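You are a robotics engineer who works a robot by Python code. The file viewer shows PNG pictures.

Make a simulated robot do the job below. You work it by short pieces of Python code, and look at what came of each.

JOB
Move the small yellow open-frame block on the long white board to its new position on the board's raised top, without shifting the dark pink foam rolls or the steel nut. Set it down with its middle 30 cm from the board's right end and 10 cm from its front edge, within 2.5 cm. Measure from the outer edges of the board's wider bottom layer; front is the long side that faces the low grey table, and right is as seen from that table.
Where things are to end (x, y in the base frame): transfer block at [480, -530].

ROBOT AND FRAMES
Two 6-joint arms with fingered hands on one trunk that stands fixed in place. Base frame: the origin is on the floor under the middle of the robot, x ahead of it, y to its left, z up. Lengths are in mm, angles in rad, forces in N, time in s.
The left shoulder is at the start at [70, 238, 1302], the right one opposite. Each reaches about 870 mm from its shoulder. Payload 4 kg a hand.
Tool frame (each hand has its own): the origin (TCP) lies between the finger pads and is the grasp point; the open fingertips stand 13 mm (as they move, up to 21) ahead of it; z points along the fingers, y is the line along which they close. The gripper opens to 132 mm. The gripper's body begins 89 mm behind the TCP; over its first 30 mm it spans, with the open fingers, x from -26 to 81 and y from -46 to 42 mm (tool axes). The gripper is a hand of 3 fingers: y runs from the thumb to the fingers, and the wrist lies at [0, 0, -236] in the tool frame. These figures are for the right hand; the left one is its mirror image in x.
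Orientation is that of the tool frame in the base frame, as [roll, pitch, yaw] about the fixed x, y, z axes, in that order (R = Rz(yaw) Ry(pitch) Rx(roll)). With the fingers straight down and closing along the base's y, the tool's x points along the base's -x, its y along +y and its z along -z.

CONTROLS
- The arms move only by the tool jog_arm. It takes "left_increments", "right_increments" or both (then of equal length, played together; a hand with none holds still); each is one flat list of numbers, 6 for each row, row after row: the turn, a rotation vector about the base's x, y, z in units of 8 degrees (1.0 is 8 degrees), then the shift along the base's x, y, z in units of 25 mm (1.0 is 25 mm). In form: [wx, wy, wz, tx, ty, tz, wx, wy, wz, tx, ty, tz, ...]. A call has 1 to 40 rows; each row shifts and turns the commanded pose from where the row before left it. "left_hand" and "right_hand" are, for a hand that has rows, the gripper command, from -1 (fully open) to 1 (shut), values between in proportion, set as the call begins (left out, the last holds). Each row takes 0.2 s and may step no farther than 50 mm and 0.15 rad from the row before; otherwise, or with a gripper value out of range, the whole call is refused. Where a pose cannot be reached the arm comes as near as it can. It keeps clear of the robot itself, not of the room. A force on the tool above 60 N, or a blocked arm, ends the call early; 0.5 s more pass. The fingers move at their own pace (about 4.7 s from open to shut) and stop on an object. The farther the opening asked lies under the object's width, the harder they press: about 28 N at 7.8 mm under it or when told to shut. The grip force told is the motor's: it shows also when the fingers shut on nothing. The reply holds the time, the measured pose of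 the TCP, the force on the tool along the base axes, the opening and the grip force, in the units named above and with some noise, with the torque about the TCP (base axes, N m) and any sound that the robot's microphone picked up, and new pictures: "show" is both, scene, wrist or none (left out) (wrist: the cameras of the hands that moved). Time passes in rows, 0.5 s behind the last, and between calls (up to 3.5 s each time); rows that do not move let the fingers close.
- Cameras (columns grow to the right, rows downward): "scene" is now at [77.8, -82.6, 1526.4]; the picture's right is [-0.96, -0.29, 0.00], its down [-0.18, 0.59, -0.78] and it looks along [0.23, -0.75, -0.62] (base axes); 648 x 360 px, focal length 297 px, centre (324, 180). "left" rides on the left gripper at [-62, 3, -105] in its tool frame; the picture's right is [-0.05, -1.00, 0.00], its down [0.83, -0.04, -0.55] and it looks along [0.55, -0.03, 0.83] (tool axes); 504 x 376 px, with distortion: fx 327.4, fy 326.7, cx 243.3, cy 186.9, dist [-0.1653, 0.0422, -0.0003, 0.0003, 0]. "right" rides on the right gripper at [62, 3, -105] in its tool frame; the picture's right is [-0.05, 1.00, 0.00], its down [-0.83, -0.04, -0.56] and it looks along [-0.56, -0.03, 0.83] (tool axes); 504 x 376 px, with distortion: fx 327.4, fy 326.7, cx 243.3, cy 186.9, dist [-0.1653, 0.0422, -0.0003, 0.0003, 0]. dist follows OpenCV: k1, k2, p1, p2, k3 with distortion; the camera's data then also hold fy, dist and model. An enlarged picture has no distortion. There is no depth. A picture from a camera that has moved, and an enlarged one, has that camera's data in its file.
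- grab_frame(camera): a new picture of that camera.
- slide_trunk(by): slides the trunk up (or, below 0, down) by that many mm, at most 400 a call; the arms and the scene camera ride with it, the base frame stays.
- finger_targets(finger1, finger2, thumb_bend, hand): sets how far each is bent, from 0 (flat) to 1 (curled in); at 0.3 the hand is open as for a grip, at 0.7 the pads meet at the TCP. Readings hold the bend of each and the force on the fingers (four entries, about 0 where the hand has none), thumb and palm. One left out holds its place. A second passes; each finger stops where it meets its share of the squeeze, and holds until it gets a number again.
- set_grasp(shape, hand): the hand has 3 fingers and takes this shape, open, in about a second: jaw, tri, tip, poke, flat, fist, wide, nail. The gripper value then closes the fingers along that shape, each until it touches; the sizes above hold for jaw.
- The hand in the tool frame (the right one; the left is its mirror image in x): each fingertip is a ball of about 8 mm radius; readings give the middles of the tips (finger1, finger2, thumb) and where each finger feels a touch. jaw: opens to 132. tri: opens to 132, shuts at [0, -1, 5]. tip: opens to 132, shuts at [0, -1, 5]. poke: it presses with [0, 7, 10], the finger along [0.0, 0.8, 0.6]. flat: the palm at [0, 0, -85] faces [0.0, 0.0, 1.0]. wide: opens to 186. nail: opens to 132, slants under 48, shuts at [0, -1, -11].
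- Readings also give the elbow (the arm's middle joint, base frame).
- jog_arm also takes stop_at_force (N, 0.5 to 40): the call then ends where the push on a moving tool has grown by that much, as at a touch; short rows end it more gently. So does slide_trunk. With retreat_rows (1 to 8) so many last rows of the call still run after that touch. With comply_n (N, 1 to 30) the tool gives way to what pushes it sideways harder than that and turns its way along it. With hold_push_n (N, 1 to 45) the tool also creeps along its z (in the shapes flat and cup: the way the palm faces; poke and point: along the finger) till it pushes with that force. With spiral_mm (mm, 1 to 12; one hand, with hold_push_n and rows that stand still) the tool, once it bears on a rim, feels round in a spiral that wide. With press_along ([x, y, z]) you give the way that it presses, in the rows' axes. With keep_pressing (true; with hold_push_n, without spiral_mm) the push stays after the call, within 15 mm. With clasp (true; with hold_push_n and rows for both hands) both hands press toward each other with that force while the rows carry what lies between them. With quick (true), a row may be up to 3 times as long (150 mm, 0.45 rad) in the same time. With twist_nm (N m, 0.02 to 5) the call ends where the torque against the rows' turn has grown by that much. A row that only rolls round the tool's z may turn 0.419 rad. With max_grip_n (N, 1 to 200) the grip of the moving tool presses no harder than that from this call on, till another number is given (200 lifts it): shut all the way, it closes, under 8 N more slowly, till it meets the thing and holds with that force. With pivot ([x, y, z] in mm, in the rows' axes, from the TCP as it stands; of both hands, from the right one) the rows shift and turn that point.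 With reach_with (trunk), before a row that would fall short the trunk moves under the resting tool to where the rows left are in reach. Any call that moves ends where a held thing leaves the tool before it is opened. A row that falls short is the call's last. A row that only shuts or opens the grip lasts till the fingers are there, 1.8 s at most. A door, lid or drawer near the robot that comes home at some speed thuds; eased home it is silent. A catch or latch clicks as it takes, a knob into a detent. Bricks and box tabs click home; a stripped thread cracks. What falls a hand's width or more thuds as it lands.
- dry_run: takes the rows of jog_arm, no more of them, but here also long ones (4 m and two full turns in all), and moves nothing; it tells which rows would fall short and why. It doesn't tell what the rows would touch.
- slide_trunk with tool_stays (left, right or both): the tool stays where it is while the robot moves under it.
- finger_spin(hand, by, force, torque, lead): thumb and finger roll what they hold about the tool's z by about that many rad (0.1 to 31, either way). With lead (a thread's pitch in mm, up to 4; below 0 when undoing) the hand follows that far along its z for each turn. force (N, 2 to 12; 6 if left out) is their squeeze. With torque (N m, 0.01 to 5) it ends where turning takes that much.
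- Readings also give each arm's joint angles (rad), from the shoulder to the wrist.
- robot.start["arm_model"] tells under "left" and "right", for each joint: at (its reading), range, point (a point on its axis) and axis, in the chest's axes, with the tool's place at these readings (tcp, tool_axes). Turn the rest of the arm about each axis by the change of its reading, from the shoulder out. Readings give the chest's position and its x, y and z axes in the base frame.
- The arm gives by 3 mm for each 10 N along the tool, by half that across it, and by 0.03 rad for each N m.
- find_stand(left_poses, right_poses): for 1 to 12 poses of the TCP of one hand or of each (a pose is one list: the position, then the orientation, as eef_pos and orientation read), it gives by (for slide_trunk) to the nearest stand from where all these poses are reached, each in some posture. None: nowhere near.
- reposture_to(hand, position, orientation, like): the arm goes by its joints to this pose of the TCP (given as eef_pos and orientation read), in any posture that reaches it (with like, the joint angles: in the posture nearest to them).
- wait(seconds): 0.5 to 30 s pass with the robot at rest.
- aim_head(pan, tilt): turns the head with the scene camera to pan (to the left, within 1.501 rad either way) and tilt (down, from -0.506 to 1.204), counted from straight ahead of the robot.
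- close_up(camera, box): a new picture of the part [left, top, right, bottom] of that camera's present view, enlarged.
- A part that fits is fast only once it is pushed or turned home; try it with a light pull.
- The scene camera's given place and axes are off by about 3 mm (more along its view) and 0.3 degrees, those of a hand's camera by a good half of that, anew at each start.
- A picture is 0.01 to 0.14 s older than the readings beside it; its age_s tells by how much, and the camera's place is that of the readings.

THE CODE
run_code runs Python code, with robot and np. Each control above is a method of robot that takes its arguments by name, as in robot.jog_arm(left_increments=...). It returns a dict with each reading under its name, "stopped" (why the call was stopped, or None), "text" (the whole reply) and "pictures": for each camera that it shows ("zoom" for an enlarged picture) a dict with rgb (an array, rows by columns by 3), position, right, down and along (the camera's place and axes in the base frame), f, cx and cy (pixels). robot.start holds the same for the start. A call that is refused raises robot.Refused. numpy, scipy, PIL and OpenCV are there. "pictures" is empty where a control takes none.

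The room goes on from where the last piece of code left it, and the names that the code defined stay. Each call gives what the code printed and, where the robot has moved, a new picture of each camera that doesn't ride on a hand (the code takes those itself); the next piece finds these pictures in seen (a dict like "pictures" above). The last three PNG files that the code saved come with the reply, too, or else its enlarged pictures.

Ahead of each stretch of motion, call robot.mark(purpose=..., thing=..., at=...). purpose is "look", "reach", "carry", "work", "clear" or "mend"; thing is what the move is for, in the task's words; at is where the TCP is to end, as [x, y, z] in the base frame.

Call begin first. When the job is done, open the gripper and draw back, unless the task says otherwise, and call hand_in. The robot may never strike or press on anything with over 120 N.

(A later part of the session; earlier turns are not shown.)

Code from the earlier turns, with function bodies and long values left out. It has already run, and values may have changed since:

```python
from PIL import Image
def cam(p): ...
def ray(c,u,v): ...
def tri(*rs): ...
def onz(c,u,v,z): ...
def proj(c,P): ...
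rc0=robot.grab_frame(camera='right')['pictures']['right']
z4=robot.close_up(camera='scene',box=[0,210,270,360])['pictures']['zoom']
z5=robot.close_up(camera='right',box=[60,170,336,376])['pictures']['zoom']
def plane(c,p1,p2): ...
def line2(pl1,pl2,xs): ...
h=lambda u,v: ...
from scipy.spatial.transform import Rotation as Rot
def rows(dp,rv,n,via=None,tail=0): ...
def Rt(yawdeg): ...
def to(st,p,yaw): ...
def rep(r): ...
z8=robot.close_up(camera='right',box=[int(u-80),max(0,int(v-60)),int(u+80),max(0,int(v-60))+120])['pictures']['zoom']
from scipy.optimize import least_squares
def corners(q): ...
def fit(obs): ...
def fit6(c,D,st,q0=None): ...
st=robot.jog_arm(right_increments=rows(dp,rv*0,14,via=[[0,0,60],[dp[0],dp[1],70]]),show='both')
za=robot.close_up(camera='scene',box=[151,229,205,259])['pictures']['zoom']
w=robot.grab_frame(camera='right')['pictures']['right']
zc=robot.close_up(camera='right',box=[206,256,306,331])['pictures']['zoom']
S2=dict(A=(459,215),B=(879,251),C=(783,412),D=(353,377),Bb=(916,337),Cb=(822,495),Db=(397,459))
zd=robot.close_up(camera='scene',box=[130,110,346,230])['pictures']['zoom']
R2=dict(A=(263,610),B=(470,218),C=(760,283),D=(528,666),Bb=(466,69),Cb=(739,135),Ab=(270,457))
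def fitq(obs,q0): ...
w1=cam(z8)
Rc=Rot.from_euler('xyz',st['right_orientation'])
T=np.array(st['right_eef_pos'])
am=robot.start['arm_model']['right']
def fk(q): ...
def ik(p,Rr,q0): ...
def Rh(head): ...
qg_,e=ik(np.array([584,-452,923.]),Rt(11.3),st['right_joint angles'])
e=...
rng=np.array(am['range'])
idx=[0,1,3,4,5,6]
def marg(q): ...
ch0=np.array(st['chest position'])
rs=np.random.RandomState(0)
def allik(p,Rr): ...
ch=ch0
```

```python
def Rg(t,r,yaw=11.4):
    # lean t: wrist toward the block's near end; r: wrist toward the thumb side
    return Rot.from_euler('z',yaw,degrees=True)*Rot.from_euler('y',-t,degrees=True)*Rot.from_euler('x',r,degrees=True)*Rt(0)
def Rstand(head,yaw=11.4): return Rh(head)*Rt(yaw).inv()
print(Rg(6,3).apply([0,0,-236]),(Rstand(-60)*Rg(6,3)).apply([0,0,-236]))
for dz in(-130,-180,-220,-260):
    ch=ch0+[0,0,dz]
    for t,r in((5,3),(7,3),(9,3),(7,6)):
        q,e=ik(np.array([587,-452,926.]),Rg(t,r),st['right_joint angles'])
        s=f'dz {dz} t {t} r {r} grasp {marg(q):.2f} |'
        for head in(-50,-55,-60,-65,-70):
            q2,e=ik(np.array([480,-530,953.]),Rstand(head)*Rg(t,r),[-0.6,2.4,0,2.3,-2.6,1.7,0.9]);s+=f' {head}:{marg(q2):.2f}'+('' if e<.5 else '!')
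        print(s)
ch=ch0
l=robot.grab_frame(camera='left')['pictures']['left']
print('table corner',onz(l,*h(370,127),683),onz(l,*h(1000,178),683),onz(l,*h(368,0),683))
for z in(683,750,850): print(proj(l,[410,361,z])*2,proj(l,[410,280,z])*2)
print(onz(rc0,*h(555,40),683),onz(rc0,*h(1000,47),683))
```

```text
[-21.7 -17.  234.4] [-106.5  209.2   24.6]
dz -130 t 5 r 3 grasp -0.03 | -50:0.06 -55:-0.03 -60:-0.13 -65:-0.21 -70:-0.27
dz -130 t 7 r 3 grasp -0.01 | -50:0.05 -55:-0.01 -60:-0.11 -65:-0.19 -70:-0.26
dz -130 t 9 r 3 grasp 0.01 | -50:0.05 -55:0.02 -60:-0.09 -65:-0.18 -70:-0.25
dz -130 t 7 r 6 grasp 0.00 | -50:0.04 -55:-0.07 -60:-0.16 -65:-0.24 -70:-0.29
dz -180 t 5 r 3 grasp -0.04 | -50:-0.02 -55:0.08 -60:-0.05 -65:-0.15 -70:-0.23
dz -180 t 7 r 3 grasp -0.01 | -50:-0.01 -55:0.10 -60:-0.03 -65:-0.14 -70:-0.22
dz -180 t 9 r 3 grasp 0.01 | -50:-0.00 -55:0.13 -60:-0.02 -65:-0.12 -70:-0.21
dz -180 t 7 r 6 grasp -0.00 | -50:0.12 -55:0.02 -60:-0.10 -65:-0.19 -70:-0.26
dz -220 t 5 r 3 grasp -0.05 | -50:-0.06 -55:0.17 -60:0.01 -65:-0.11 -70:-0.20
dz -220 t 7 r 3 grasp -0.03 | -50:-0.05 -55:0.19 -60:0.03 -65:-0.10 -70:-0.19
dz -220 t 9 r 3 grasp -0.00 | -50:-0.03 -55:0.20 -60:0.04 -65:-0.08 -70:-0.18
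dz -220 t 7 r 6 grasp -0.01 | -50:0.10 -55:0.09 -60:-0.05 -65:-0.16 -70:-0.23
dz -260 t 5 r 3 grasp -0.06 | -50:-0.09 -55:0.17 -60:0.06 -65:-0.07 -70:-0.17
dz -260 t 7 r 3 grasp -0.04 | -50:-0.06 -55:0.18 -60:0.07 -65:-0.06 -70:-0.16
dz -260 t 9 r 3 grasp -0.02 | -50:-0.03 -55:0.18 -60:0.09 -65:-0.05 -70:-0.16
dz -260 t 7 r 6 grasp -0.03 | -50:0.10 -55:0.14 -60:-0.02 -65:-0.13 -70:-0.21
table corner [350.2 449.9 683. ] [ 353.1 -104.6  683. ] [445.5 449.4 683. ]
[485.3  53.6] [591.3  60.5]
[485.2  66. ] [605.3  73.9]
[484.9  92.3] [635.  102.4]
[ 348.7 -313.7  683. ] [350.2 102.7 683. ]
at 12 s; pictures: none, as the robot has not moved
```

```python
tc=dict(position=np.array([62,3,-105.]),f=327.4,fy=326.7,cx=243.3,cy=186.9,dist=rc0['dist'])
Rc=Rot.from_euler('xyz',st['right_orientation'])
for k in('right','down','along'): tc[k]=Rc.inv().apply(w[k])
tc['position']=Rc.inv().apply(w['position']-np.array(st['right_eef_pos']));print(tc['position'])
def onx(u,v,x):
    o,d=ray(tc,u/2,v/2);return o+d*(x-o[0])/d[0]
for nm,px,x0 in[('shut thumb DIP',(369,330),0),('shut thumb PIP',(185,435),0),('shut f1 DIP',(611,250),12),('shut f1 PIP',(770,337),12),('shut f2 DIP',(600,373),-12),
                ('41 thumb DIP',(254,342),0),('41 thumb PIP',(74,461),0),('41 f1 DIP',(750,249),12),('41 f1 PIP',(905,350),12),('41 f2 DIP',(724,371),-12),
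                ('132 thumb DIP',(73,361),0),('132 thumb PIP',(43,470),0),('132 f1 DIP',(921,261),12)]:
    print(nm,[onx(*px,x0+a) for a in(8,10,12)])
ze=robot.close_up(camera='scene',box=[197,203,251,233])['pictures']['zoom']
Image.fromarray(ze['rgb']).resize((1296,720),Image.LANCZOS).save('a.png')
zf=robot.close_up(camera='right',box=[40,110,280,290])['pictures']['zoom']
Image.fromarray(zf['rgb']).resize((1008,752),Image.LANCZOS).save('b.png')
```

```text
[  59.6    4.4 -105.1]
shut thumb DIP [array([  8. , -17.5, -13.5]), array([ 10. , -16.6, -17.1]), array([ 12. , -15.8, -20.6])]
shut thumb PIP [array([  8. , -38.8, -39.5]), array([ 10. , -37.2, -42. ]), array([ 12. , -35.5, -44.6])]
shut f1 DIP [array([ 20. ,  21. , -13.6]), array([ 22. ,  20.2, -18.2]), array([ 24. ,  19.3, -22.8])]
shut f1 PIP [array([ 20. ,  35.7, -40.5]), array([ 22. ,  34.1, -43.8]), array([ 24. ,  32.5, -47.1])]
shut f2 DIP [array([ -4. ,  20.6, -11.1]), array([ -2. ,  20.1, -14. ]), array([ -0. ,  19.6, -17. ])]
41 thumb DIP [array([  8. , -36.3, -15.5]), array([ 10. , -34.7, -19. ]), array([ 12. , -33.2, -22.5])]
41 thumb PIP [array([  8. , -53.2, -44.5]), array([ 10. , -50.9, -46.8]), array([ 12. , -48.7, -49.2])]
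41 f1 DIP [array([ 20. ,  42.2, -14.8]), array([ 22. ,  40.2, -19.3]), array([ 24. ,  38.3, -23.9])]
41 f1 PIP [array([ 20. ,  50.9, -44.6]), array([ 22. ,  48.6, -47.6]), array([ 24. ,  46.2, -50.7])]
41 f2 DIP [array([ -4. ,  42.3, -12.1]), array([ -2. ,  41.1, -15. ]), array([  0. ,  39.9, -18. ])]
132 thumb DIP [array([  8. , -68.1, -18.6]), array([ 10. , -65.3, -21.9]), array([ 12. , -62.5, -25.3])]
132 thumb PIP [array([  8. , -57. , -46.2]), array([ 10. , -54.6, -48.5]), array([ 12. , -52.2, -50.8])]
132 f1 DIP [array([ 20. ,  67.4, -20.3]), array([ 22. ,  64.3, -24.6]), array([ 24. ,  61.1, -28.9])]
at 12 s; pictures: a.png, b.png
```

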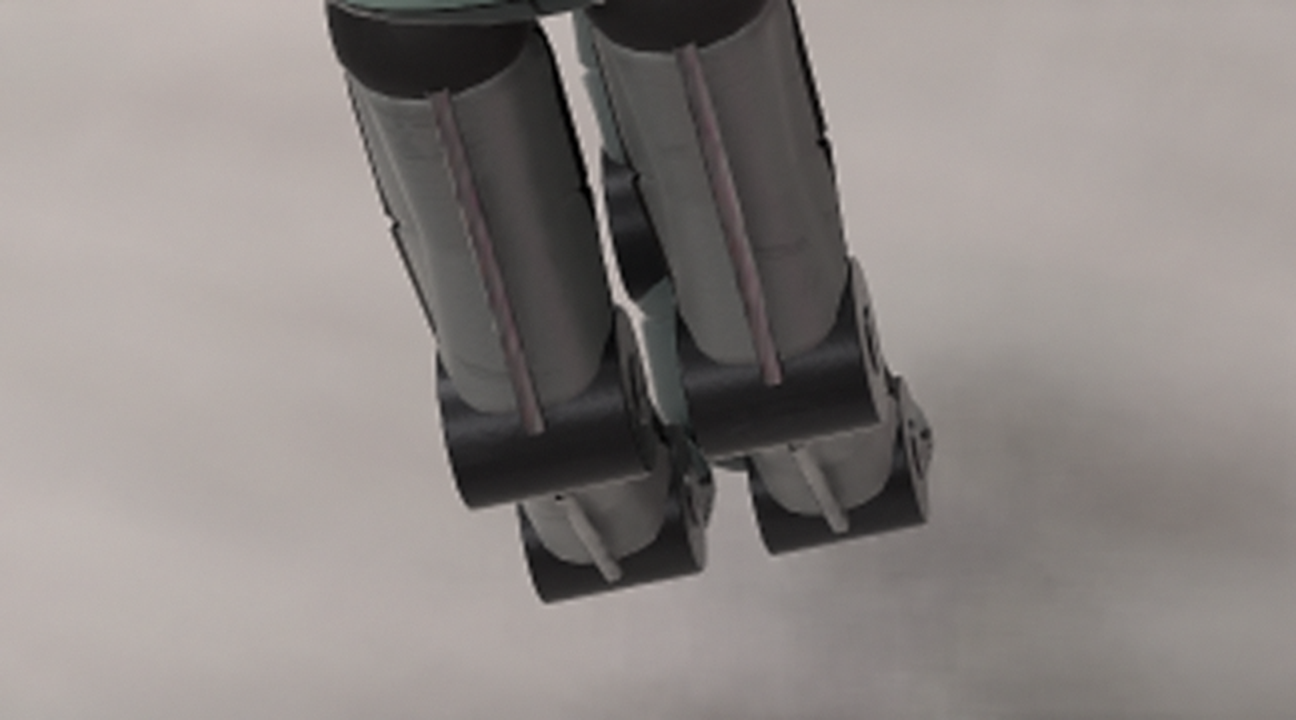

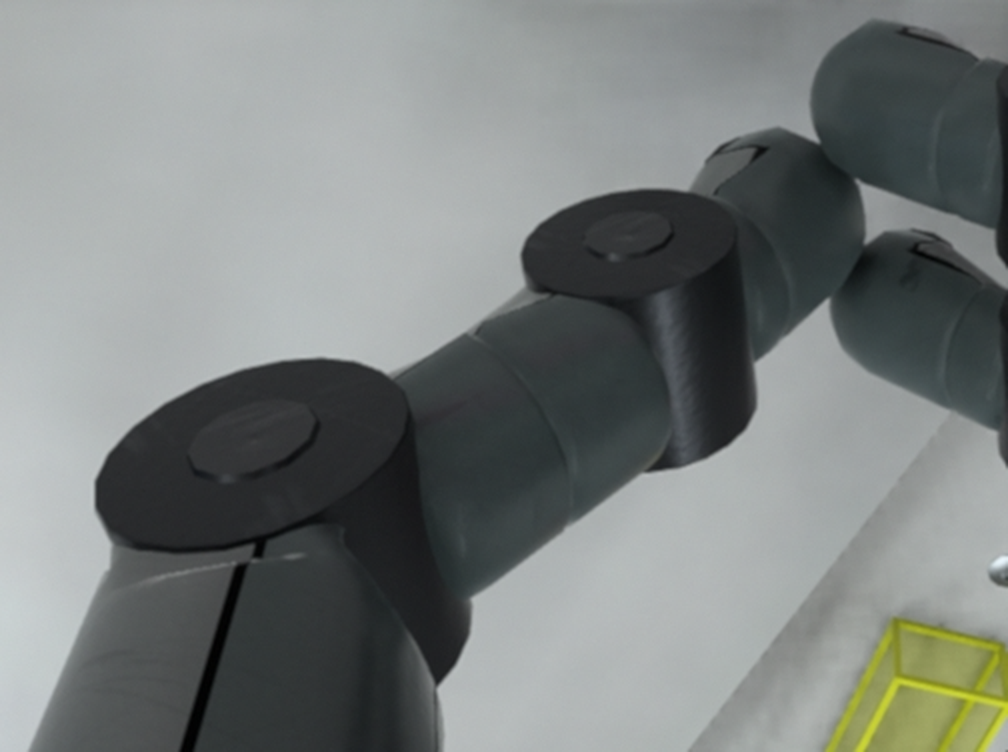

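```python
for dz in(-170,-190):
  ch=ch0+[0,0,dz]
  q0_,e=ik(np.array(st['right_eef_pos']),Rt(33),st['right_joint angles']);print(dz,'now',np.round(q0_,2).tolist(),fk(q0_)[2][3])
  G=Rg(10,3)
  for z in(975,950,925):
    q,e=ik(np.array([585,-452,z+2.]),G,q0_);print(' z',z,np.round(q,2).tolist(),round(marg(q),3))
  for head in(-55,):
    rv=Rstand(head).as_rotvec();print(' turn',np.degrees(np.linalg.norm(rv)))
    for s in np.linspace(0,1,21):
        a=min(1,s*2.0);p=np.array([585,-452,965])*(1-a)+a*np.array([480,-530,975])
        q,e=ik(p,Rot.from_rotvec(rv*s)*G,q)
        if round(s*20)%2==0: print('  ',np.round(q,2).tolist(),round(e,1),round(marg(q),2),fk(q)[2][3],fk(q)[2][5])
ch=ch0
```

```text
-170 now [-0.43, 2.25, 0.0, 1.49, -0.87, 1.19, 0.93] [ 181.5 -486.9 1302.6]
 z 975 [-0.66, 2.55, 0.0, 1.33, -0.38, 0.97, 1.15] 0.011
 z 950 [-0.7, 2.55, -0.0, 1.35, -0.38, 0.92, 1.15] 0.019
 z 925 [-0.75, 2.54, 0.0, 1.36, -0.37, 0.86, 1.14] 0.024
 turn 134.4410071435165
   [-0.68, 2.55, -0.0, 1.34, -0.38, 0.95, 1.15] 0.0 0.02 [ 260.7 -416.1 1320.5] [ 547.2 -472.3 1197.4]
   [-0.64, 2.57, 0.0, 1.41, -0.58, 0.97, 1.14] 0.0 -0.01 [ 256.1 -409.9 1330.7] [ 542.3 -453.2 1201.9]
   [-0.6, 2.59, -0.0, 1.5, -0.79, 0.99, 1.14] 0.0 -0.02 [ 249.5 -405.5 1340.3] [ 532.  -432.2 1199.5]
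   [-0.56, 2.59, -0.0, 1.62, -1.02, 1.0, 1.17] 0.0 -0.03 [ 241.  -404.2 1348.3] [ 515.6 -411.3 1190.4]
   [-0.52, 2.58, -0.0, 1.76, -1.27, 1.04, 1.21] 0.0 -0.02 [ 231.  -407.9 1353. ] [ 493.  -392.6 1175.4]
   [-0.48, 2.54, 0.0, 1.9, -1.55, 1.11, 1.26] 0.0 0.03 [ 219.2 -419.9 1351.7] [ 464.1 -377.9 1155.2]
   [-0.53, 2.59, -0.0, 1.99, -1.73, 1.15, 1.3] 0.0 -0.02 [ 232.8 -405.9 1353.2] [ 450.5 -353.3 1129.1]
   [-0.57, 2.61, -0.0, 2.07, -1.93, 1.22, 1.33] 0.0 -0.05 [ 245.4 -398.6 1349. ] [ 431.8 -335.7 1100.6]
   [-0.63, 2.6, -0.0, 2.15, -2.14, 1.33, 1.33] 0.0 -0.04 [ 255.7 -401.7 1337.9] [ 409.1 -326.1 1071.2]
   [-0.68, 2.54, -0.0, 2.22, -2.37, 1.49, 1.26] 0.0 0.03 [ 259.9 -419.  1318.6] [ 383.7 -325.  1042.5]
   [-0.73, 2.4, 0.0, 2.27, -2.65, 1.65, 1.1] 0.0 0.16 [ 250.4 -453.6 1288.8] [ 356.9 -332.5 1016.1]
-190 now [-0.4, 2.27, -0.0, 1.48, -0.85, 1.23, 0.92] [ 178.  -483.5 1289.7]
 z 975 [-0.63, 2.56, -0.0, 1.31, -0.37, 1.02, 1.16] 0.002
 z 950 [-0.67, 2.55, -0.0, 1.34, -0.38, 0.96, 1.15] 0.013
 z 925 [-0.71, 2.55, 0.0, 1.35, -0.38, 0.91, 1.15] 0.02
 turn 134.4410071435165
   [-0.65, 2.56, -0.0, 1.32, -0.38, 0.99, 1.16] 0.0 0.01 [ 255.8 -414.1 1307.3] [ 547.2 -472.3 1197.4]
   [-0.61, 2.58, -0.0, 1.39, -0.57, 1.02, 1.13] 0.0 -0.02 [ 250.8 -407.7 1317.3] [ 542.3 -453.2 1201.9]
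   [-0.57, 2.6, -0.0, 1.49, -0.77, 1.03, 1.12] 0.0 -0.03 [ 243.4 -403.3 1327.1] [ 532.  -432.2 1199.5]
   [-0.53, 2.6, -0.0, 1.61, -1.0, 1.04, 1.14] 0.0 -0.04 [ 234.  -402.1 1335.2] [ 515.6 -411.3 1190.4]
   [-0.48, 2.59, 0.0, 1.75, -1.24, 1.07, 1.17] 0.0 -0.02 [ 222.7 -406.  1340.2] [ 493.  -392.6 1175.4]
   [-0.44, 2.54, -0.0, 1.89, -1.51, 1.14, 1.21] 0.0 0.02 [ 209.4 -418.4 1339.2] [ 464.1 -377.9 1155.2]
   [-0.47, 2.59, 0.0, 1.99, -1.7, 1.16, 1.25] 0.0 -0.02 [ 221.2 -405.6 1341.5] [ 450.5 -353.3 1129.1]
   [-0.51, 2.61, 0.0, 2.08, -1.9, 1.23, 1.27] 0.0 -0.05 [ 232.2 -399.7 1338.2] [ 431.8 -335.7 1100.6]
   [-0.56, 2.59, 0.0, 2.16, -2.11, 1.34, 1.27] 0.0 -0.03 [ 241.  -404.6 1328. ] [ 409.1 -326.1 1071.2]
   [-0.61, 2.52, 0.0, 2.23, -2.36, 1.49, 1.2] 0.0 0.05 [ 243.6 -424.7 1308.6] [ 383.7 -325.  1042.5]
   [-0.65, 2.36, 0.0, 2.29, -2.65, 1.65, 1.02] 0.0 0.21 [ 231.  -463.6 1275.6] [ 356.9 -332.5 1016.1]
at 12 s; pictures: none, as the robot has not moved
```

```python
robot.mark(purpose='mend',thing='small yellow open-frame block',at=[585,-452,924])
st=robot.slide_trunk(by=-170,tool_stays='right');rep(st);print(st['left_eef_pos'])
ch=np.array(st['chest position'])
def toR(st,p,Rr):
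    Rc=Rot.from_euler('xyz',st['right_orientation'])
    return np.array(p,float)-np.array(st['right_eef_pos']),(Rr*Rc.inv()).as_rotvec()
for t in(7,8,9,10,11):
    dp,rv=toR(st,[584,-452,958],Rg(t,3))
    inc=rows(dp,rv,12,via=[[dp[0]*.9,dp[1]*.9,15]])
    print(t,robot.dry_run(right_increments=inc+[0,0,0,0,0,-1.4])['text'])
```

```text
stopped None
time 15.1
right_eef_pos [478.9, -526.6, 967.9]
right_orientation [-3.142, -0.007, -2.565]
right_wrist_force [0.5, 0.0, -0.2]
right_wrist_torque [0.03, 0.03, 0.01]
right_width 0.0
right_gripper_force 2.7
right_shape jaw
right_bend [0.72, 0.72, 0.7]
right_finger forces [0.0, 0.1, 0.1, 0.1, 0.0, 0.0]
right_fingertips [[12.1, 3.0, 5.3], [-12.1, 2.8, 5.1], [0.3, -6.1, 3.8]]
right_joint angles [-0.415, 2.25, 0.0, 1.508, -0.878, 1.197, 0.944]
right_elbow [177.1, -486.9, 1302.8]
chest position [1.0, -0.1, 1131.9]
[412.2, 361.2, 941.6]
7 right hand would fall short: row 9 (row 9: joint 2 at its end (1 is at the shoulder); short by 9.0 mm and 0.035 rad; the last pose is in reach with the trunk moved by 100.0 mm; with reach_with the robot looks for a place from which the rows are in reach)
right fingertips at the last pose, as now bent (base frame): [[573.0, -451.0, 916.0], [596.0, -447.0, 919.0], [586.0, -458.0, 918.0]]
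8 every row is in reach
right fingertips at the last pose, as now bent (base frame): [[573.0, -451.0, 916.0], [596.0, -447.0, 919.0], [586.0, -458.0, 918.0]]
9 every row is in reach
right fingertips at the last pose, as now bent (base frame): [[573.0, -451.0, 916.0], [596.0, -447.0, 920.0], [586.0, -458.0, 918.0]]
10 every row is in reach
right fingertips at the last pose, as now bent (base frame): [[573.0, -451.0, 916.0], [596.0, -447.0, 920.0], [586.0, -458.0, 918.0]]
11 every row is in reach
right fingertips at the last pose, as now bent (base frame): [[573.0, -451.0, 916.0], [596.0, -447.0, 920.0], [586.0, -458.0, 918.0]]
at 15 s; pictures: scene
```

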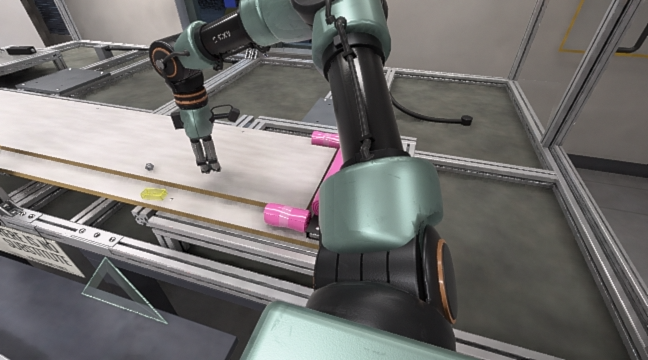

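```python
dp,rv=toR(st,[584,-452,955],Rg(10,3))
inc=rows(dp,rv,12,via=[[dp[0]*.85,dp[1]*.85,12]])
st=robot.jog_arm(right_increments=inc,right_hand=0.475,show='both');rep(st)
print('rot err',np.degrees((Rg(10,3)*Rot.from_euler('xyz',st['right_orientation']).inv()).as_rotvec()))
w=st['pictures']['right']
u,v=proj(w,[590,-451,918]);print(u,v)
zg1=robot.close_up(camera='right',box=[int(u-107),max(0,int(v-70)),int(u+107),max(0,int(v-70))+160])['pictures']['zoom']
Image.fromarray(zg1['rgb']).resize((1008,752),Image.LANCZOS).save('a.png')
s1=st['pictures']['scene']
u,v=proj(s1,[590,-451,935])
z9=robot.close_up(camera='scene',box=[int(u-45),int(v-25),int(u+45),int(v+25)])['pictures']['zoom']
Image.fromarray(z9['rgb']).resize((1296,720),Image.LANCZOS).save('b.png')
```

```text
stopped None
time 17.7
right_eef_pos [584.1, -452.6, 954.9]
right_orientation [3.093, 0.177, -2.943]
right_wrist_force [-0.1, -0.2, -0.4]
right_wrist_torque [0.0, -0.02, -0.03]
right_width 35.5
right_gripper_force 0.0
right_shape jaw
right_bend [0.6, 0.6, 0.59]
right_finger forces [0.1, 0.0, 0.0, 0.0, 0.0, 0.0]
right_fingertips [[12.0, 24.7, 5.0], [-11.0, 24.8, 5.1], [-0.3, -26.0, 3.4]]
right_joint angles [-0.679, 2.539, 0.0, 1.363, -0.394, 0.918, 1.161]
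right_elbow [257.8, -418.2, 1320.4]
chest position [1.4, 0.2, 1131.8]
rot err [0.2 0.2 0.1]
241.44922356120907 123.29786095148654
at 18 s; pictures: scene, a.png, b.png
```

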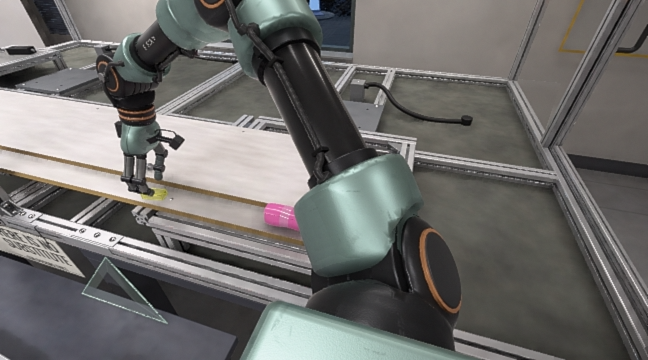

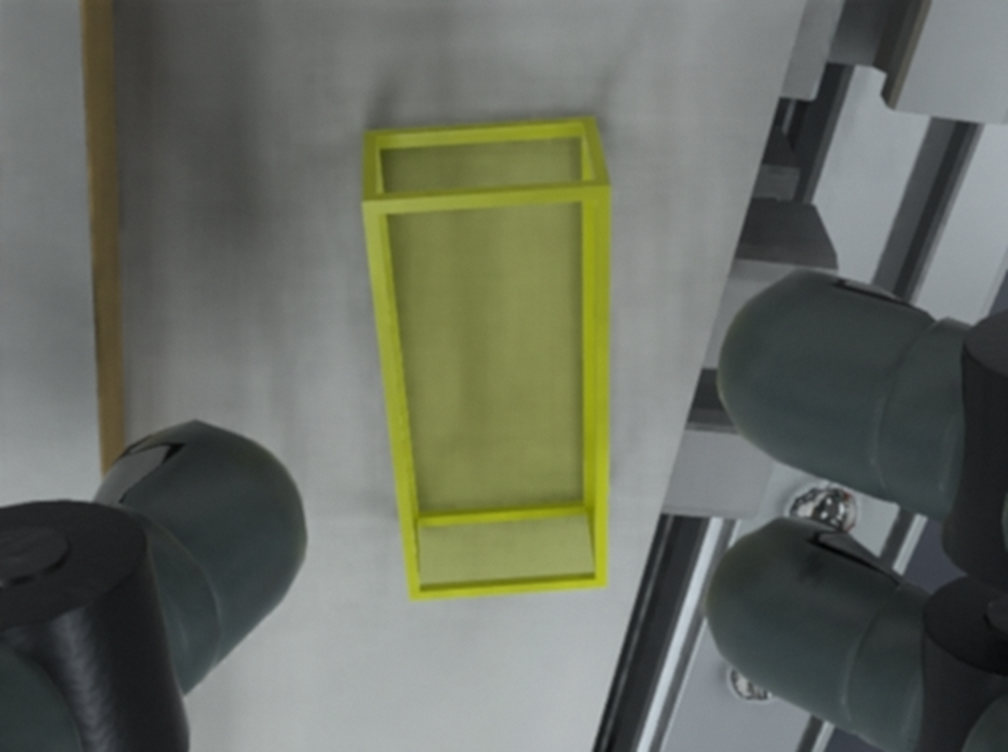

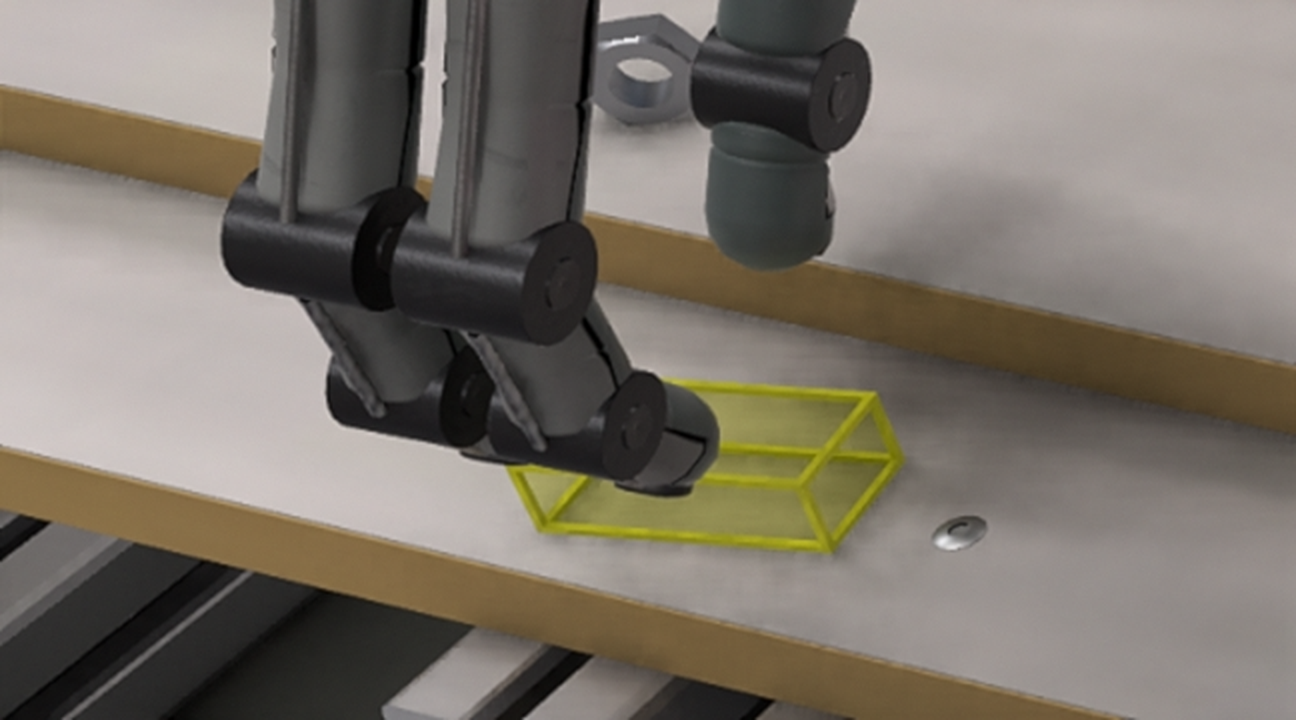

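```python
def fitL(c,D,st,R0=None,c0=None,dims=(14.0,48.0,22.0)):
    C0=corners([0,0,-dims[0]/2,*dims,0])
    R0=R0 if R0 is not None else Rot.from_euler('z',11.4,degrees=True)
    def res(q):
        Rr=Rot.from_rotvec(q[3:])*R0;r=[]
        for k in D: r+=list(proj(c,q[:3]+Rr.apply(C0[k]))*2-D[k])
        return r
    s=least_squares(res,list(c0 if c0 is not None else [590,-451,916])+[0,0,0])
    Rc=Rot.from_euler('xyz',st['right_orientation']);Rr=Rot.from_rotvec(s.x[3:])*R0
    print('centre',s.x[:3],'rpy',Rr.as_euler('xyz',degrees=True),'rms',round(np.sqrt(np.mean(s.fun**2)),2),'in tool',Rc.inv().apply(s.x[:3]-np.array(st['right_eef_pos'])),'long axis',np.round(Rr.apply([-1,0,0]),3).tolist())
    return s.x[:3],Rr
G1=dict(A=(411,601),B=(362,202),C=(610,184),D=(607,587),Bb=(364,131),Cb=(596,116))
fitL(zg1,G1,st);fitL(zg1,G1,st,dims=(14.3,49,22.4))
fitq([(zc,R2),(zg1,G1)],[588,-451,908,14,49,22,0.2])
fitq([(z9,dict(B=(877,392),Bb=(904,460),Cb=(832,553),C=(802,484),Db=(540,533))),(zg1,G1)],[588,-451,908,14,49,22,0.2])
Rc=Rot.from_euler('xyz',st['right_orientation'])
for t in [[12,24.7,5.3],[-12,24.7,5.3],[0,-26,3.5]]: print(np.array(st['right_eef_pos'])+Rc.apply(t))
print('step foot',onz(zg1,*h(115,0),909),onz(zg1,*h(125,430),909),'front',onz(zg1,*h(805,0),909),onz(zg1,*h(592,752),909))
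```

```text
centre [ 592.6 -451.9  920.2] rpy [-0.1  0.1 11.2] rms 0.65 in tool [-2.2 -2.7 35.5] long axis [-0.981, -0.194, 0.003]
centre [ 594.2 -451.5  917.7] rpy [-0.1  0.2 11.2] rms 0.67 in tool [-3.4 -2.8 38.3] long axis [-0.981, -0.194, 0.004]
[ 592.8 -451.8  912.7   14.1   48.    22. ] 11.262700690919441 0.05935793623702303
[ 593.2 -452.2  908.1   15.9   49.    22.1] 11.425047985495983 1.1401479062743498
[ 568.3 -430.3  948.8]
[ 591.5 -425.7  953. ]
[ 590.  -477.7  950.2]
step foot [ 563.6 -490.8  909. ] [ 611.9 -491.1  909. ] front [ 555.1 -427.5  909. ] [ 661.  -427.4  909. ]
at 18 s; pictures: none, as the robot has not moved
```

```python
inc=[]
for dz_,f in zip([3,5,5,5,3,2],[.25,.35,.25,.15,0,0]): inc+=[0,0,0,2.2*f/25,1.8*f/25,-dz_/25]
inc+=[0,0,0,0,0,-1/25]*12
st=robot.jog_arm(right_increments=inc,stop_at_force=2,show='both');rep(st)
w=st['pictures']['right']
zg1=robot.close_up(camera='right',box=[134,100,348,260])['pictures']['zoom']
Image.fromarray(zg1['rgb']).resize((1008,752),Image.LANCZOS).save('a.png')
s1=st['pictures']['scene']
u,v=proj(s1,[590,-451,925])
z9=robot.close_up(camera='scene',box=[int(u-45),int(v-25),int(u+45),int(v+25)])['pictures']['zoom']
Image.fromarray(z9['rgb']).resize((1296,720),Image.LANCZOS).save('b.png')
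```

```text
stopped stopped in row 11 (right hand): the force on the tool changed by as much as was asked; the commanded pose now lies on the row's line, as far along as the tool got
time 20.4
right_eef_pos [586.0, -450.8, 931.1]
right_orientation [3.094, 0.178, -2.942]
right_wrist_force [-0.3, -0.2, 1.8]
right_wrist_torque [-0.08, 0.0, -0.01]
right_width 33.6
right_gripper_force 0.0
right_shape jaw
right_bend [0.6, 0.6, 0.6]
right_finger forces [0.0, 0.0, 0.0, 0.1, 1.7, 0.1]
right_fingertips [[12.0, 24.7, 5.0], [-11.0, 24.8, 5.1], [0.6, -26.3, 3.8]]
right_touch [None, None, [4.3, -29.2, 14.4]]
right_joint angles [-0.726, 2.543, 0.0, 1.374, -0.384, 0.862, 1.154]
right_elbow [268.4, -417.4, 1311.8]
chest position [2.9, 0.2, 1131.0]
at 20 s; pictures: scene, a.png, b.png
```

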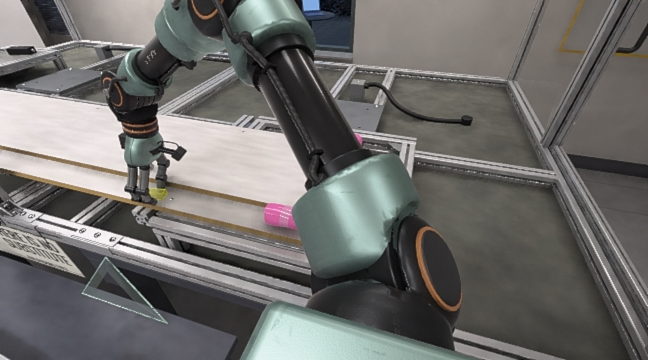

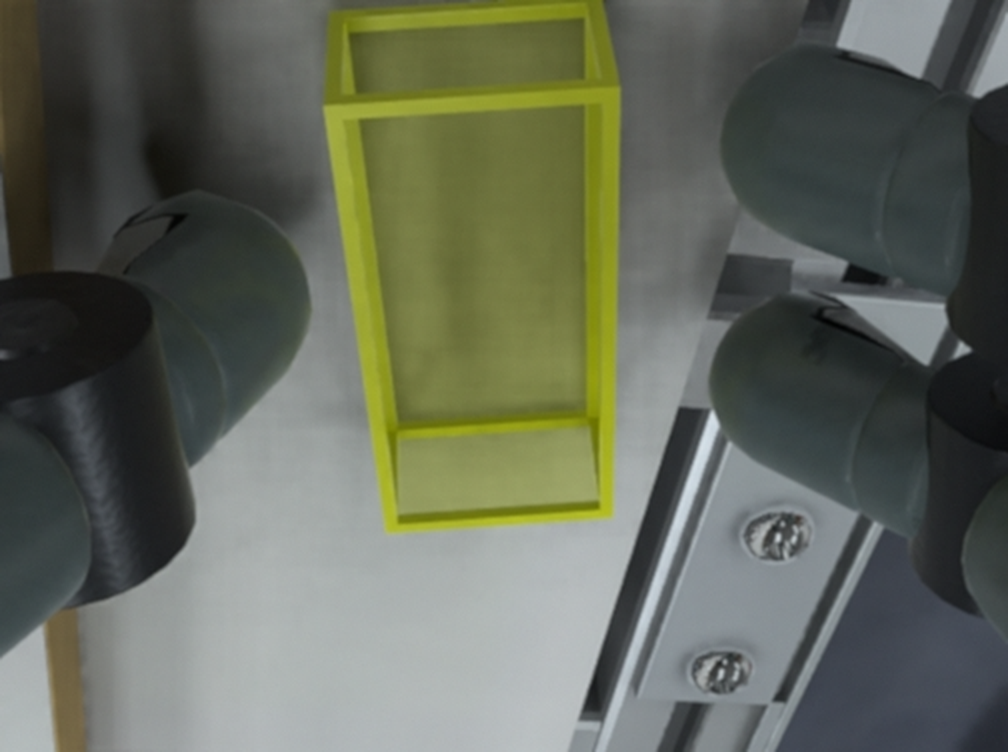

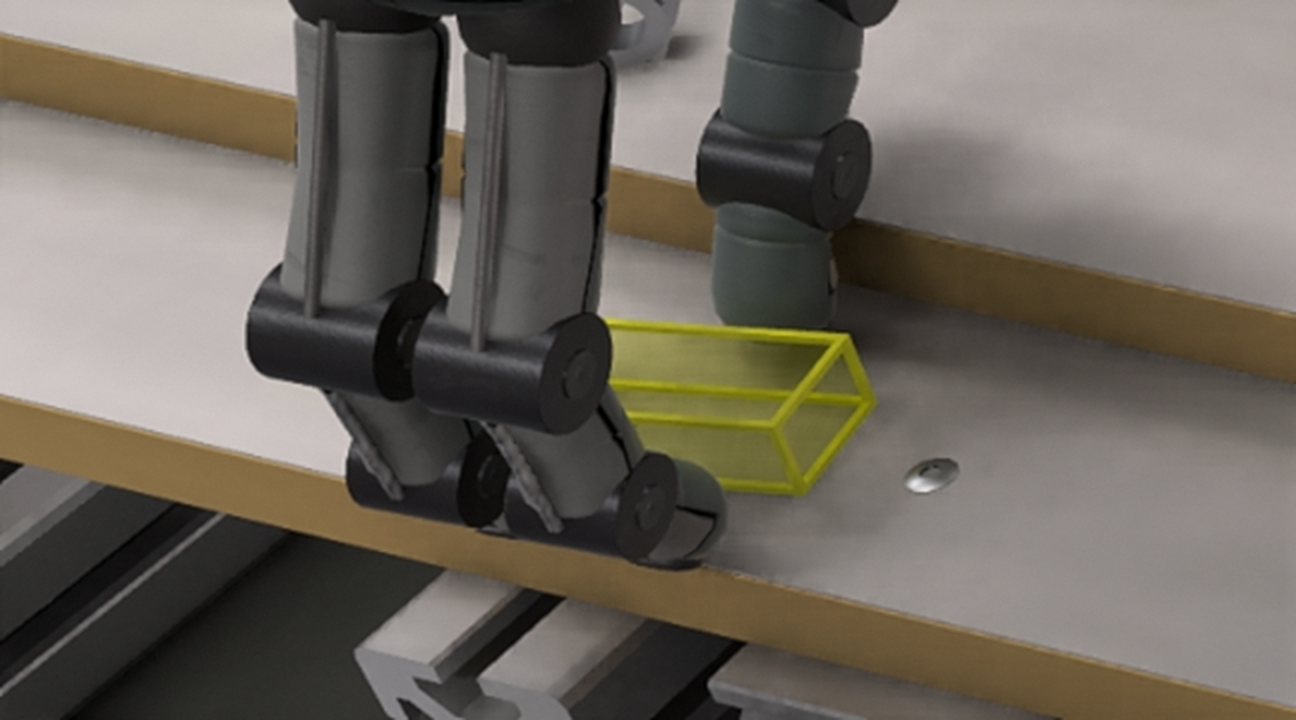

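```python
G2=dict(A=(387,534),B=(323,104),C=(621,85),D=(613,518),Bb=(329,12))
cb,Rb=fitL(zg1,G2,st);fitL(zg1,G2,st,dims=(14.3,49,22.4))
print(zg1['position'],w['position'])
Rc=Rot.from_euler('xyz',st['right_orientation']);T=np.array(st['right_eef_pos'])
print('touch',T+Rc.apply([4.3,-29.2,14.4]))
yawb=11.3
e=np.array([np.cos(np.radians(yawb)),np.sin(np.radians(yawb)),0]);n=np.array([-e[1],e[0],0])
def Rpinch(lean):
    v=np.array([-12,35,1.7]);v/=np.linalg.norm(v)
    zt=np.array([0,0,1.]);zt-=v*(zt@v);zt/=np.linalg.norm(zt)
    zb=e*np.sin(np.radians(lean))+np.array([0,0,-1])*np.cos(np.radians(lean))
    return Rot.from_matrix(np.c_[n,zb,np.cross(n,zb)]@np.c_[v,zt,np.cross(v,zt)].T)
cbl=cb+1.2*n
mt=np.array([-6,-2.7,4.45])
for lean in(10,12,15):
    Rp=Rpinch(lean);Tp=cbl-13*e;Tp[2]=914.8+11.7;Tp=Tp-Rp.apply(mt)
    q,err=ik(Tp,Rp,st['right_joint angles']);print(lean,Tp,np.round(q,3).tolist(),np.degrees((Rp*Rc.inv()).as_rotvec()))
    for nm,t in dict(f1=[12,38,5.5],f2=[-12,20.6,5.3],th=[0,-26,3.6],thDIP=[10,-31,-17],thDIPb=[-10,-31,-17]).items():
        Pw=Tp+Rp.apply(t);print('   ',nm,Pw,'along',round((Pw-cbl)@e,1),'across',round((Pw-cbl)@n,1))
print('now',np.round(ik(T,Rc,st['right_joint angles'])[0],3).tolist())
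for nm,t in dict(f1=[12,24.7,5.5],f2=[-12,20.6,5.3],th=[0,-26,3.6]).items():
    Pw=T+Rc.apply(t);print('   ',nm,Pw,'along',round((Pw-cbl)@e,1),'across',round((Pw-cbl)@n,1))
```

```text
centre [ 591.9 -452.2  919.9] rpy [-0.4  0.  11. ] rms 0.75 in tool [-3.4 -3.2 11.9] long axis [-0.982, -0.191, 0.001]
centre [ 593.5 -451.9  917.8] rpy [-0.5  0.1 11. ] rms 0.83 in tool [-4.6 -3.3 14.2] long axis [-0.982, -0.191, 0.002]
[ 509.8 -468.3 1023.2] [ 509.8 -468.3 1023.2]
touch [ 590.2 -479.   914.8]
10 [ 571.7 -454.6  929.8] [-0.7, 2.509, -0.0, 1.415, -0.44, 0.852, 0.853] [-3.2 -1.3 18.5]
    f1 [ 543.2 -427.4  921.7] along -42.8 across 32.7
    f2 [ 572.3 -430.5  926.4] along -14.9 across 24.0
    th [ 585.5 -476.8  926.6] along -11.1 across -24.0
    thDIP [ 576.2 -487.7  945.1] along -22.3 across -32.9
    thDIPb [ 593.1 -477.7  948.7] along -3.8 across -26.4
12 [ 571.6 -454.7  929.5] [-0.676, 2.483, -0.0, 1.45, -0.465, 0.81, 0.862] [-3.1 -3.4 18.4]
    f1 [ 543.4 -427.4  920.7] along -42.7 across 32.7
    f2 [ 572.3 -430.5  926.4] along -14.9 across 24.0
    th [ 585.4 -476.8  926.6] along -11.1 across -24.0
    thDIP [ 575.6 -487.8  944.8] along -23.0 across -32.9
    thDIPb [ 592.4 -477.9  949. ] along -4.5 across -26.4
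15 [ 571.5 -454.7  929.1] [-0.641, 2.442, 0.0, 1.5, -0.508, 0.75, 0.878] [-3.  -6.4 18.3]
    f1 [ 543.7 -427.3  919.1] along -42.3 across 32.7
    f2 [ 572.3 -430.5  926.3] along -14.9 across 24.0
    th [ 585.4 -476.8  926.7] along -11.1 across -24.0
    thDIP [ 574.6 -488.   944.2] along -23.9 across -32.9
    thDIPb [ 591.2 -478.1  949.4] along -5.7 across -26.4
now [-0.744, 2.55, -0.0, 1.356, -0.369, 0.865, 1.145]
    f1 [ 570.2 -428.6  924.7] along -16.6 across 26.3
    f2 [ 594.2 -427.9  929. ] along 7.0 across 22.2
    th [ 592.  -475.9  926.3] along -4.6 across -24.4
at 20 s; pictures: none, as the robot has not moved
```

```python
Rp=Rpinch(10);Tp=cbl-13*e;Tp[2]=914.8+11.7;Tp=Tp-Rp.apply(mt)
robot.mark(purpose='mend',thing='small yellow open-frame block',at=[float(x) for x in Tp])
st=robot.finger_targets(finger1=0.43,finger2=0.618,hand='right');print(st['right_fingertips'],st['right_finger forces'],st['right_eef_pos'])
dp,rv=toR(st,Tp+[0,0,2],Rp)
st=robot.jog_arm(right_increments=rows(dp,rv,7,via=[[dp[0]*.5,dp[1]*.5,4]]),max_grip_n=5,show='both');rep(st)
print('rot err',np.degrees((Rp*Rot.from_euler('xyz',st['right_orientation']).inv()).as_rotvec()))
def looks(P,box=[134,100,348,260]):
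    a=robot.close_up(camera='right',box=box)['pictures']['zoom']
    Image.fromarray(a['rgb']).resize((1008,752),Image.LANCZOS).save('a.png')
    s1=robot.grab_frame(camera='scene')['pictures']['scene']
    u,v=proj(s1,P)
    b=robot.close_up(camera='scene',box=[int(u-45),int(v-25),int(u+45),int(v+25)])['pictures']['zoom']
    Image.fromarray(b['rgb']).resize((1296,720),Image.LANCZOS).save('b.png')
    return a,b
zg1,z9=looks([585,-451,925],[120,95,368,280])
```

```text
[[11.5, 44.6, 7.4], [-11.6, 24.0, 5.2], [0.6, -26.3, 3.8]] [0.0, 0.0, 0.1, 0.1, 1.8, 0.0] [586.0, -450.9, 931.1]
stopped None
time 23.3
right_eef_pos [573.2, -453.7, 929.0]
right_orientation [-3.128, 0.178, -2.609]
right_wrist_force [0.0, 0.2, 1.3]
right_wrist_torque [-0.02, 0.0, 0.03]
right_width 64.6
right_gripper_force 0.0
right_shape fingers
right_bend [0.43, 0.61, 0.6]
right_finger forces [0.0, 0.0, 0.0, 0.0, 0.0, 0.0]
right_fingertips [[12.5, 52.6, 4.7], [-11.6, 24.0, 5.2], [-0.6, -26.1, 4.6]]
right_joint angles [-0.684, 2.506, 0.0, 1.429, -0.456, 0.853, 0.866]
right_elbow [255.6, -427.2, 1314.9]
chest position [2.9, -0.1, 1131.0]
rot err [ 0.  -0.1  0. ]
at 23 s; pictures: scene, a.png, b.png
```

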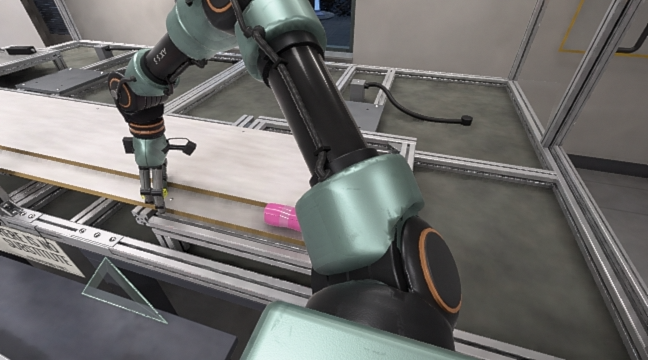

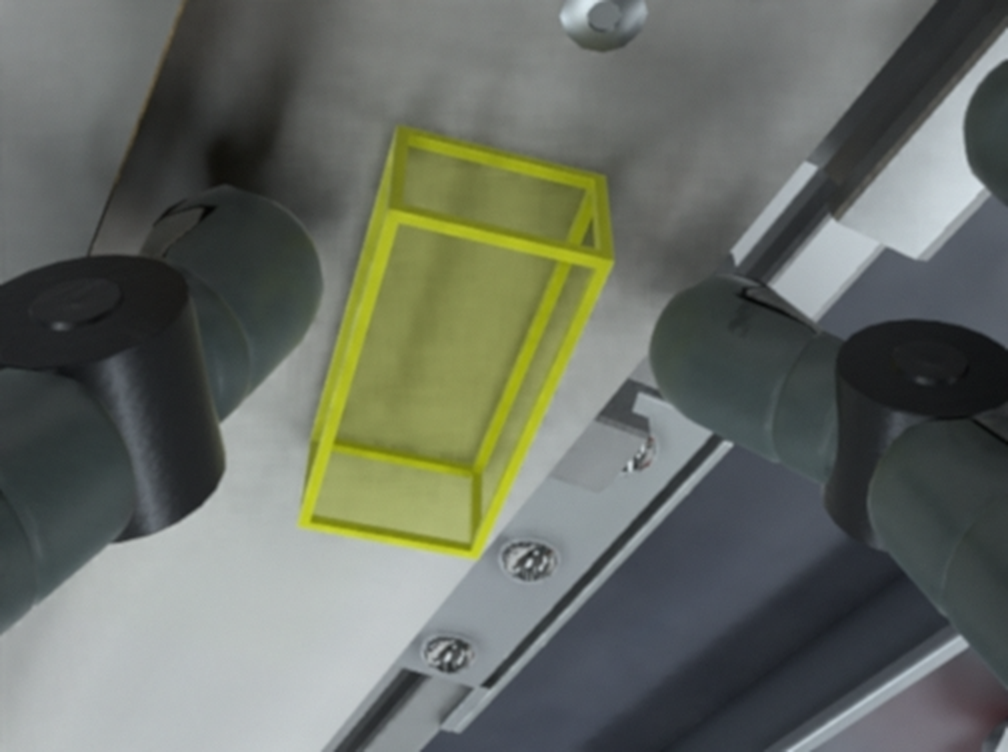

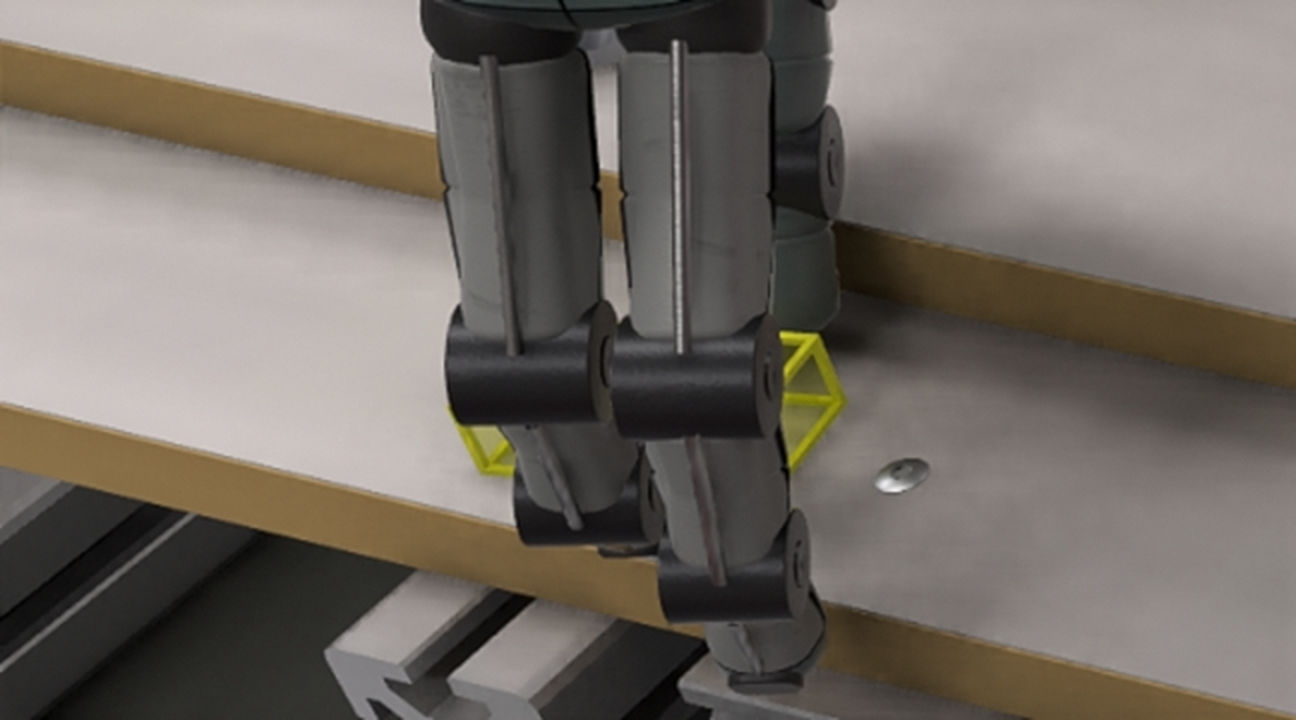

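```python
G3=dict(A=(299,528),B=(386,208),C=(614,260),D=(479,559),Bb=(397,124),Cb=(606,175))
cb,Rb=fitL(zg1,G3,st)
Rc=Rot.from_euler('xyz',st['right_orientation']);T=np.array(st['right_eef_pos'])
print('cam in tool',Rc.inv().apply(zg1['position']-T))
cbl=cb+1.2*Rc.apply([0,1,0])
for nm,t in dict(f1=[12,52.6,5.2],f2=[-12,24,5.3],th=[0,-26.1,3.8]).items():
    Pw=T+Rc.apply(t);print('   ',nm,Pw,'along',round((Pw-cbl)@e,1),'across',round((Pw-cbl)@n,1),'up',round((Pw-cbl)[2],1))
print('front edge',onz(zg1,*h(940,0),cb[2]-7),onz(zg1,*h(325,752),cb[2]-7))
```

```text
centre [ 592.1 -451.7  920.4] rpy [-0.1  0.2 11.5] rms 0.64 in tool [-15.5  -7.7  11.6] long axis [-0.98, -0.199, 0.003]
cam in tool [  60.8    2.8 -106.2]
    f1 [ 537.3 -413.9  921.1] along -46.0 across 46.7 up 0.6
    f2 [ 572.1 -426.6  925.6] along -14.3 across 27.4 up 5.2
    th [ 587.  -475.9  925.6] along -9.4 across -23.9 up 5.2
front edge [ 535.4 -428.3  913.4] [ 687.3 -427.8  913.4]
at 23 s; pictures: none, as the robot has not moved
```

```python
st=robot.finger_targets(finger2=0.671,thumb_bend=0.64,hand='right');rep(st)
zg1,z9=looks([585,-451,925],[120,95,368,280])
```

```text
stopped None
time 24.6
right_eef_pos [573.4, -453.8, 929.0]
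right_orientation [-3.126, 0.176, -2.611]
right_wrist_force [0.7, -0.1, 0.1]
right_mean force [0.05, 0.14, 0.16]
right_wrist_torque [-0.02, -0.01, -0.03]
right_width 57.8
right_gripper_force 1.2
right_shape fingers
right_bend [0.43, 0.65, 0.65]
right_finger forces [0.0, 1.1, 0.0, 0.1, 1.2, 0.0]
right_fingertips [[12.5, 52.6, 4.7], [-12.4, 16.0, 6.3], [-0.4, -19.2, 4.9]]
right_touch [None, [-9.3, 9.3, 6.1], [-2.8, -12.1, 4.4]]
right_joint angles [-0.684, 2.506, 0.0, 1.428, -0.456, 0.853, 0.867]
right_elbow [255.6, -427.2, 1314.9]
chest position [3.0, 0.0, 1131.0]
at 25 s; pictures: scene, a.png, b.png
```

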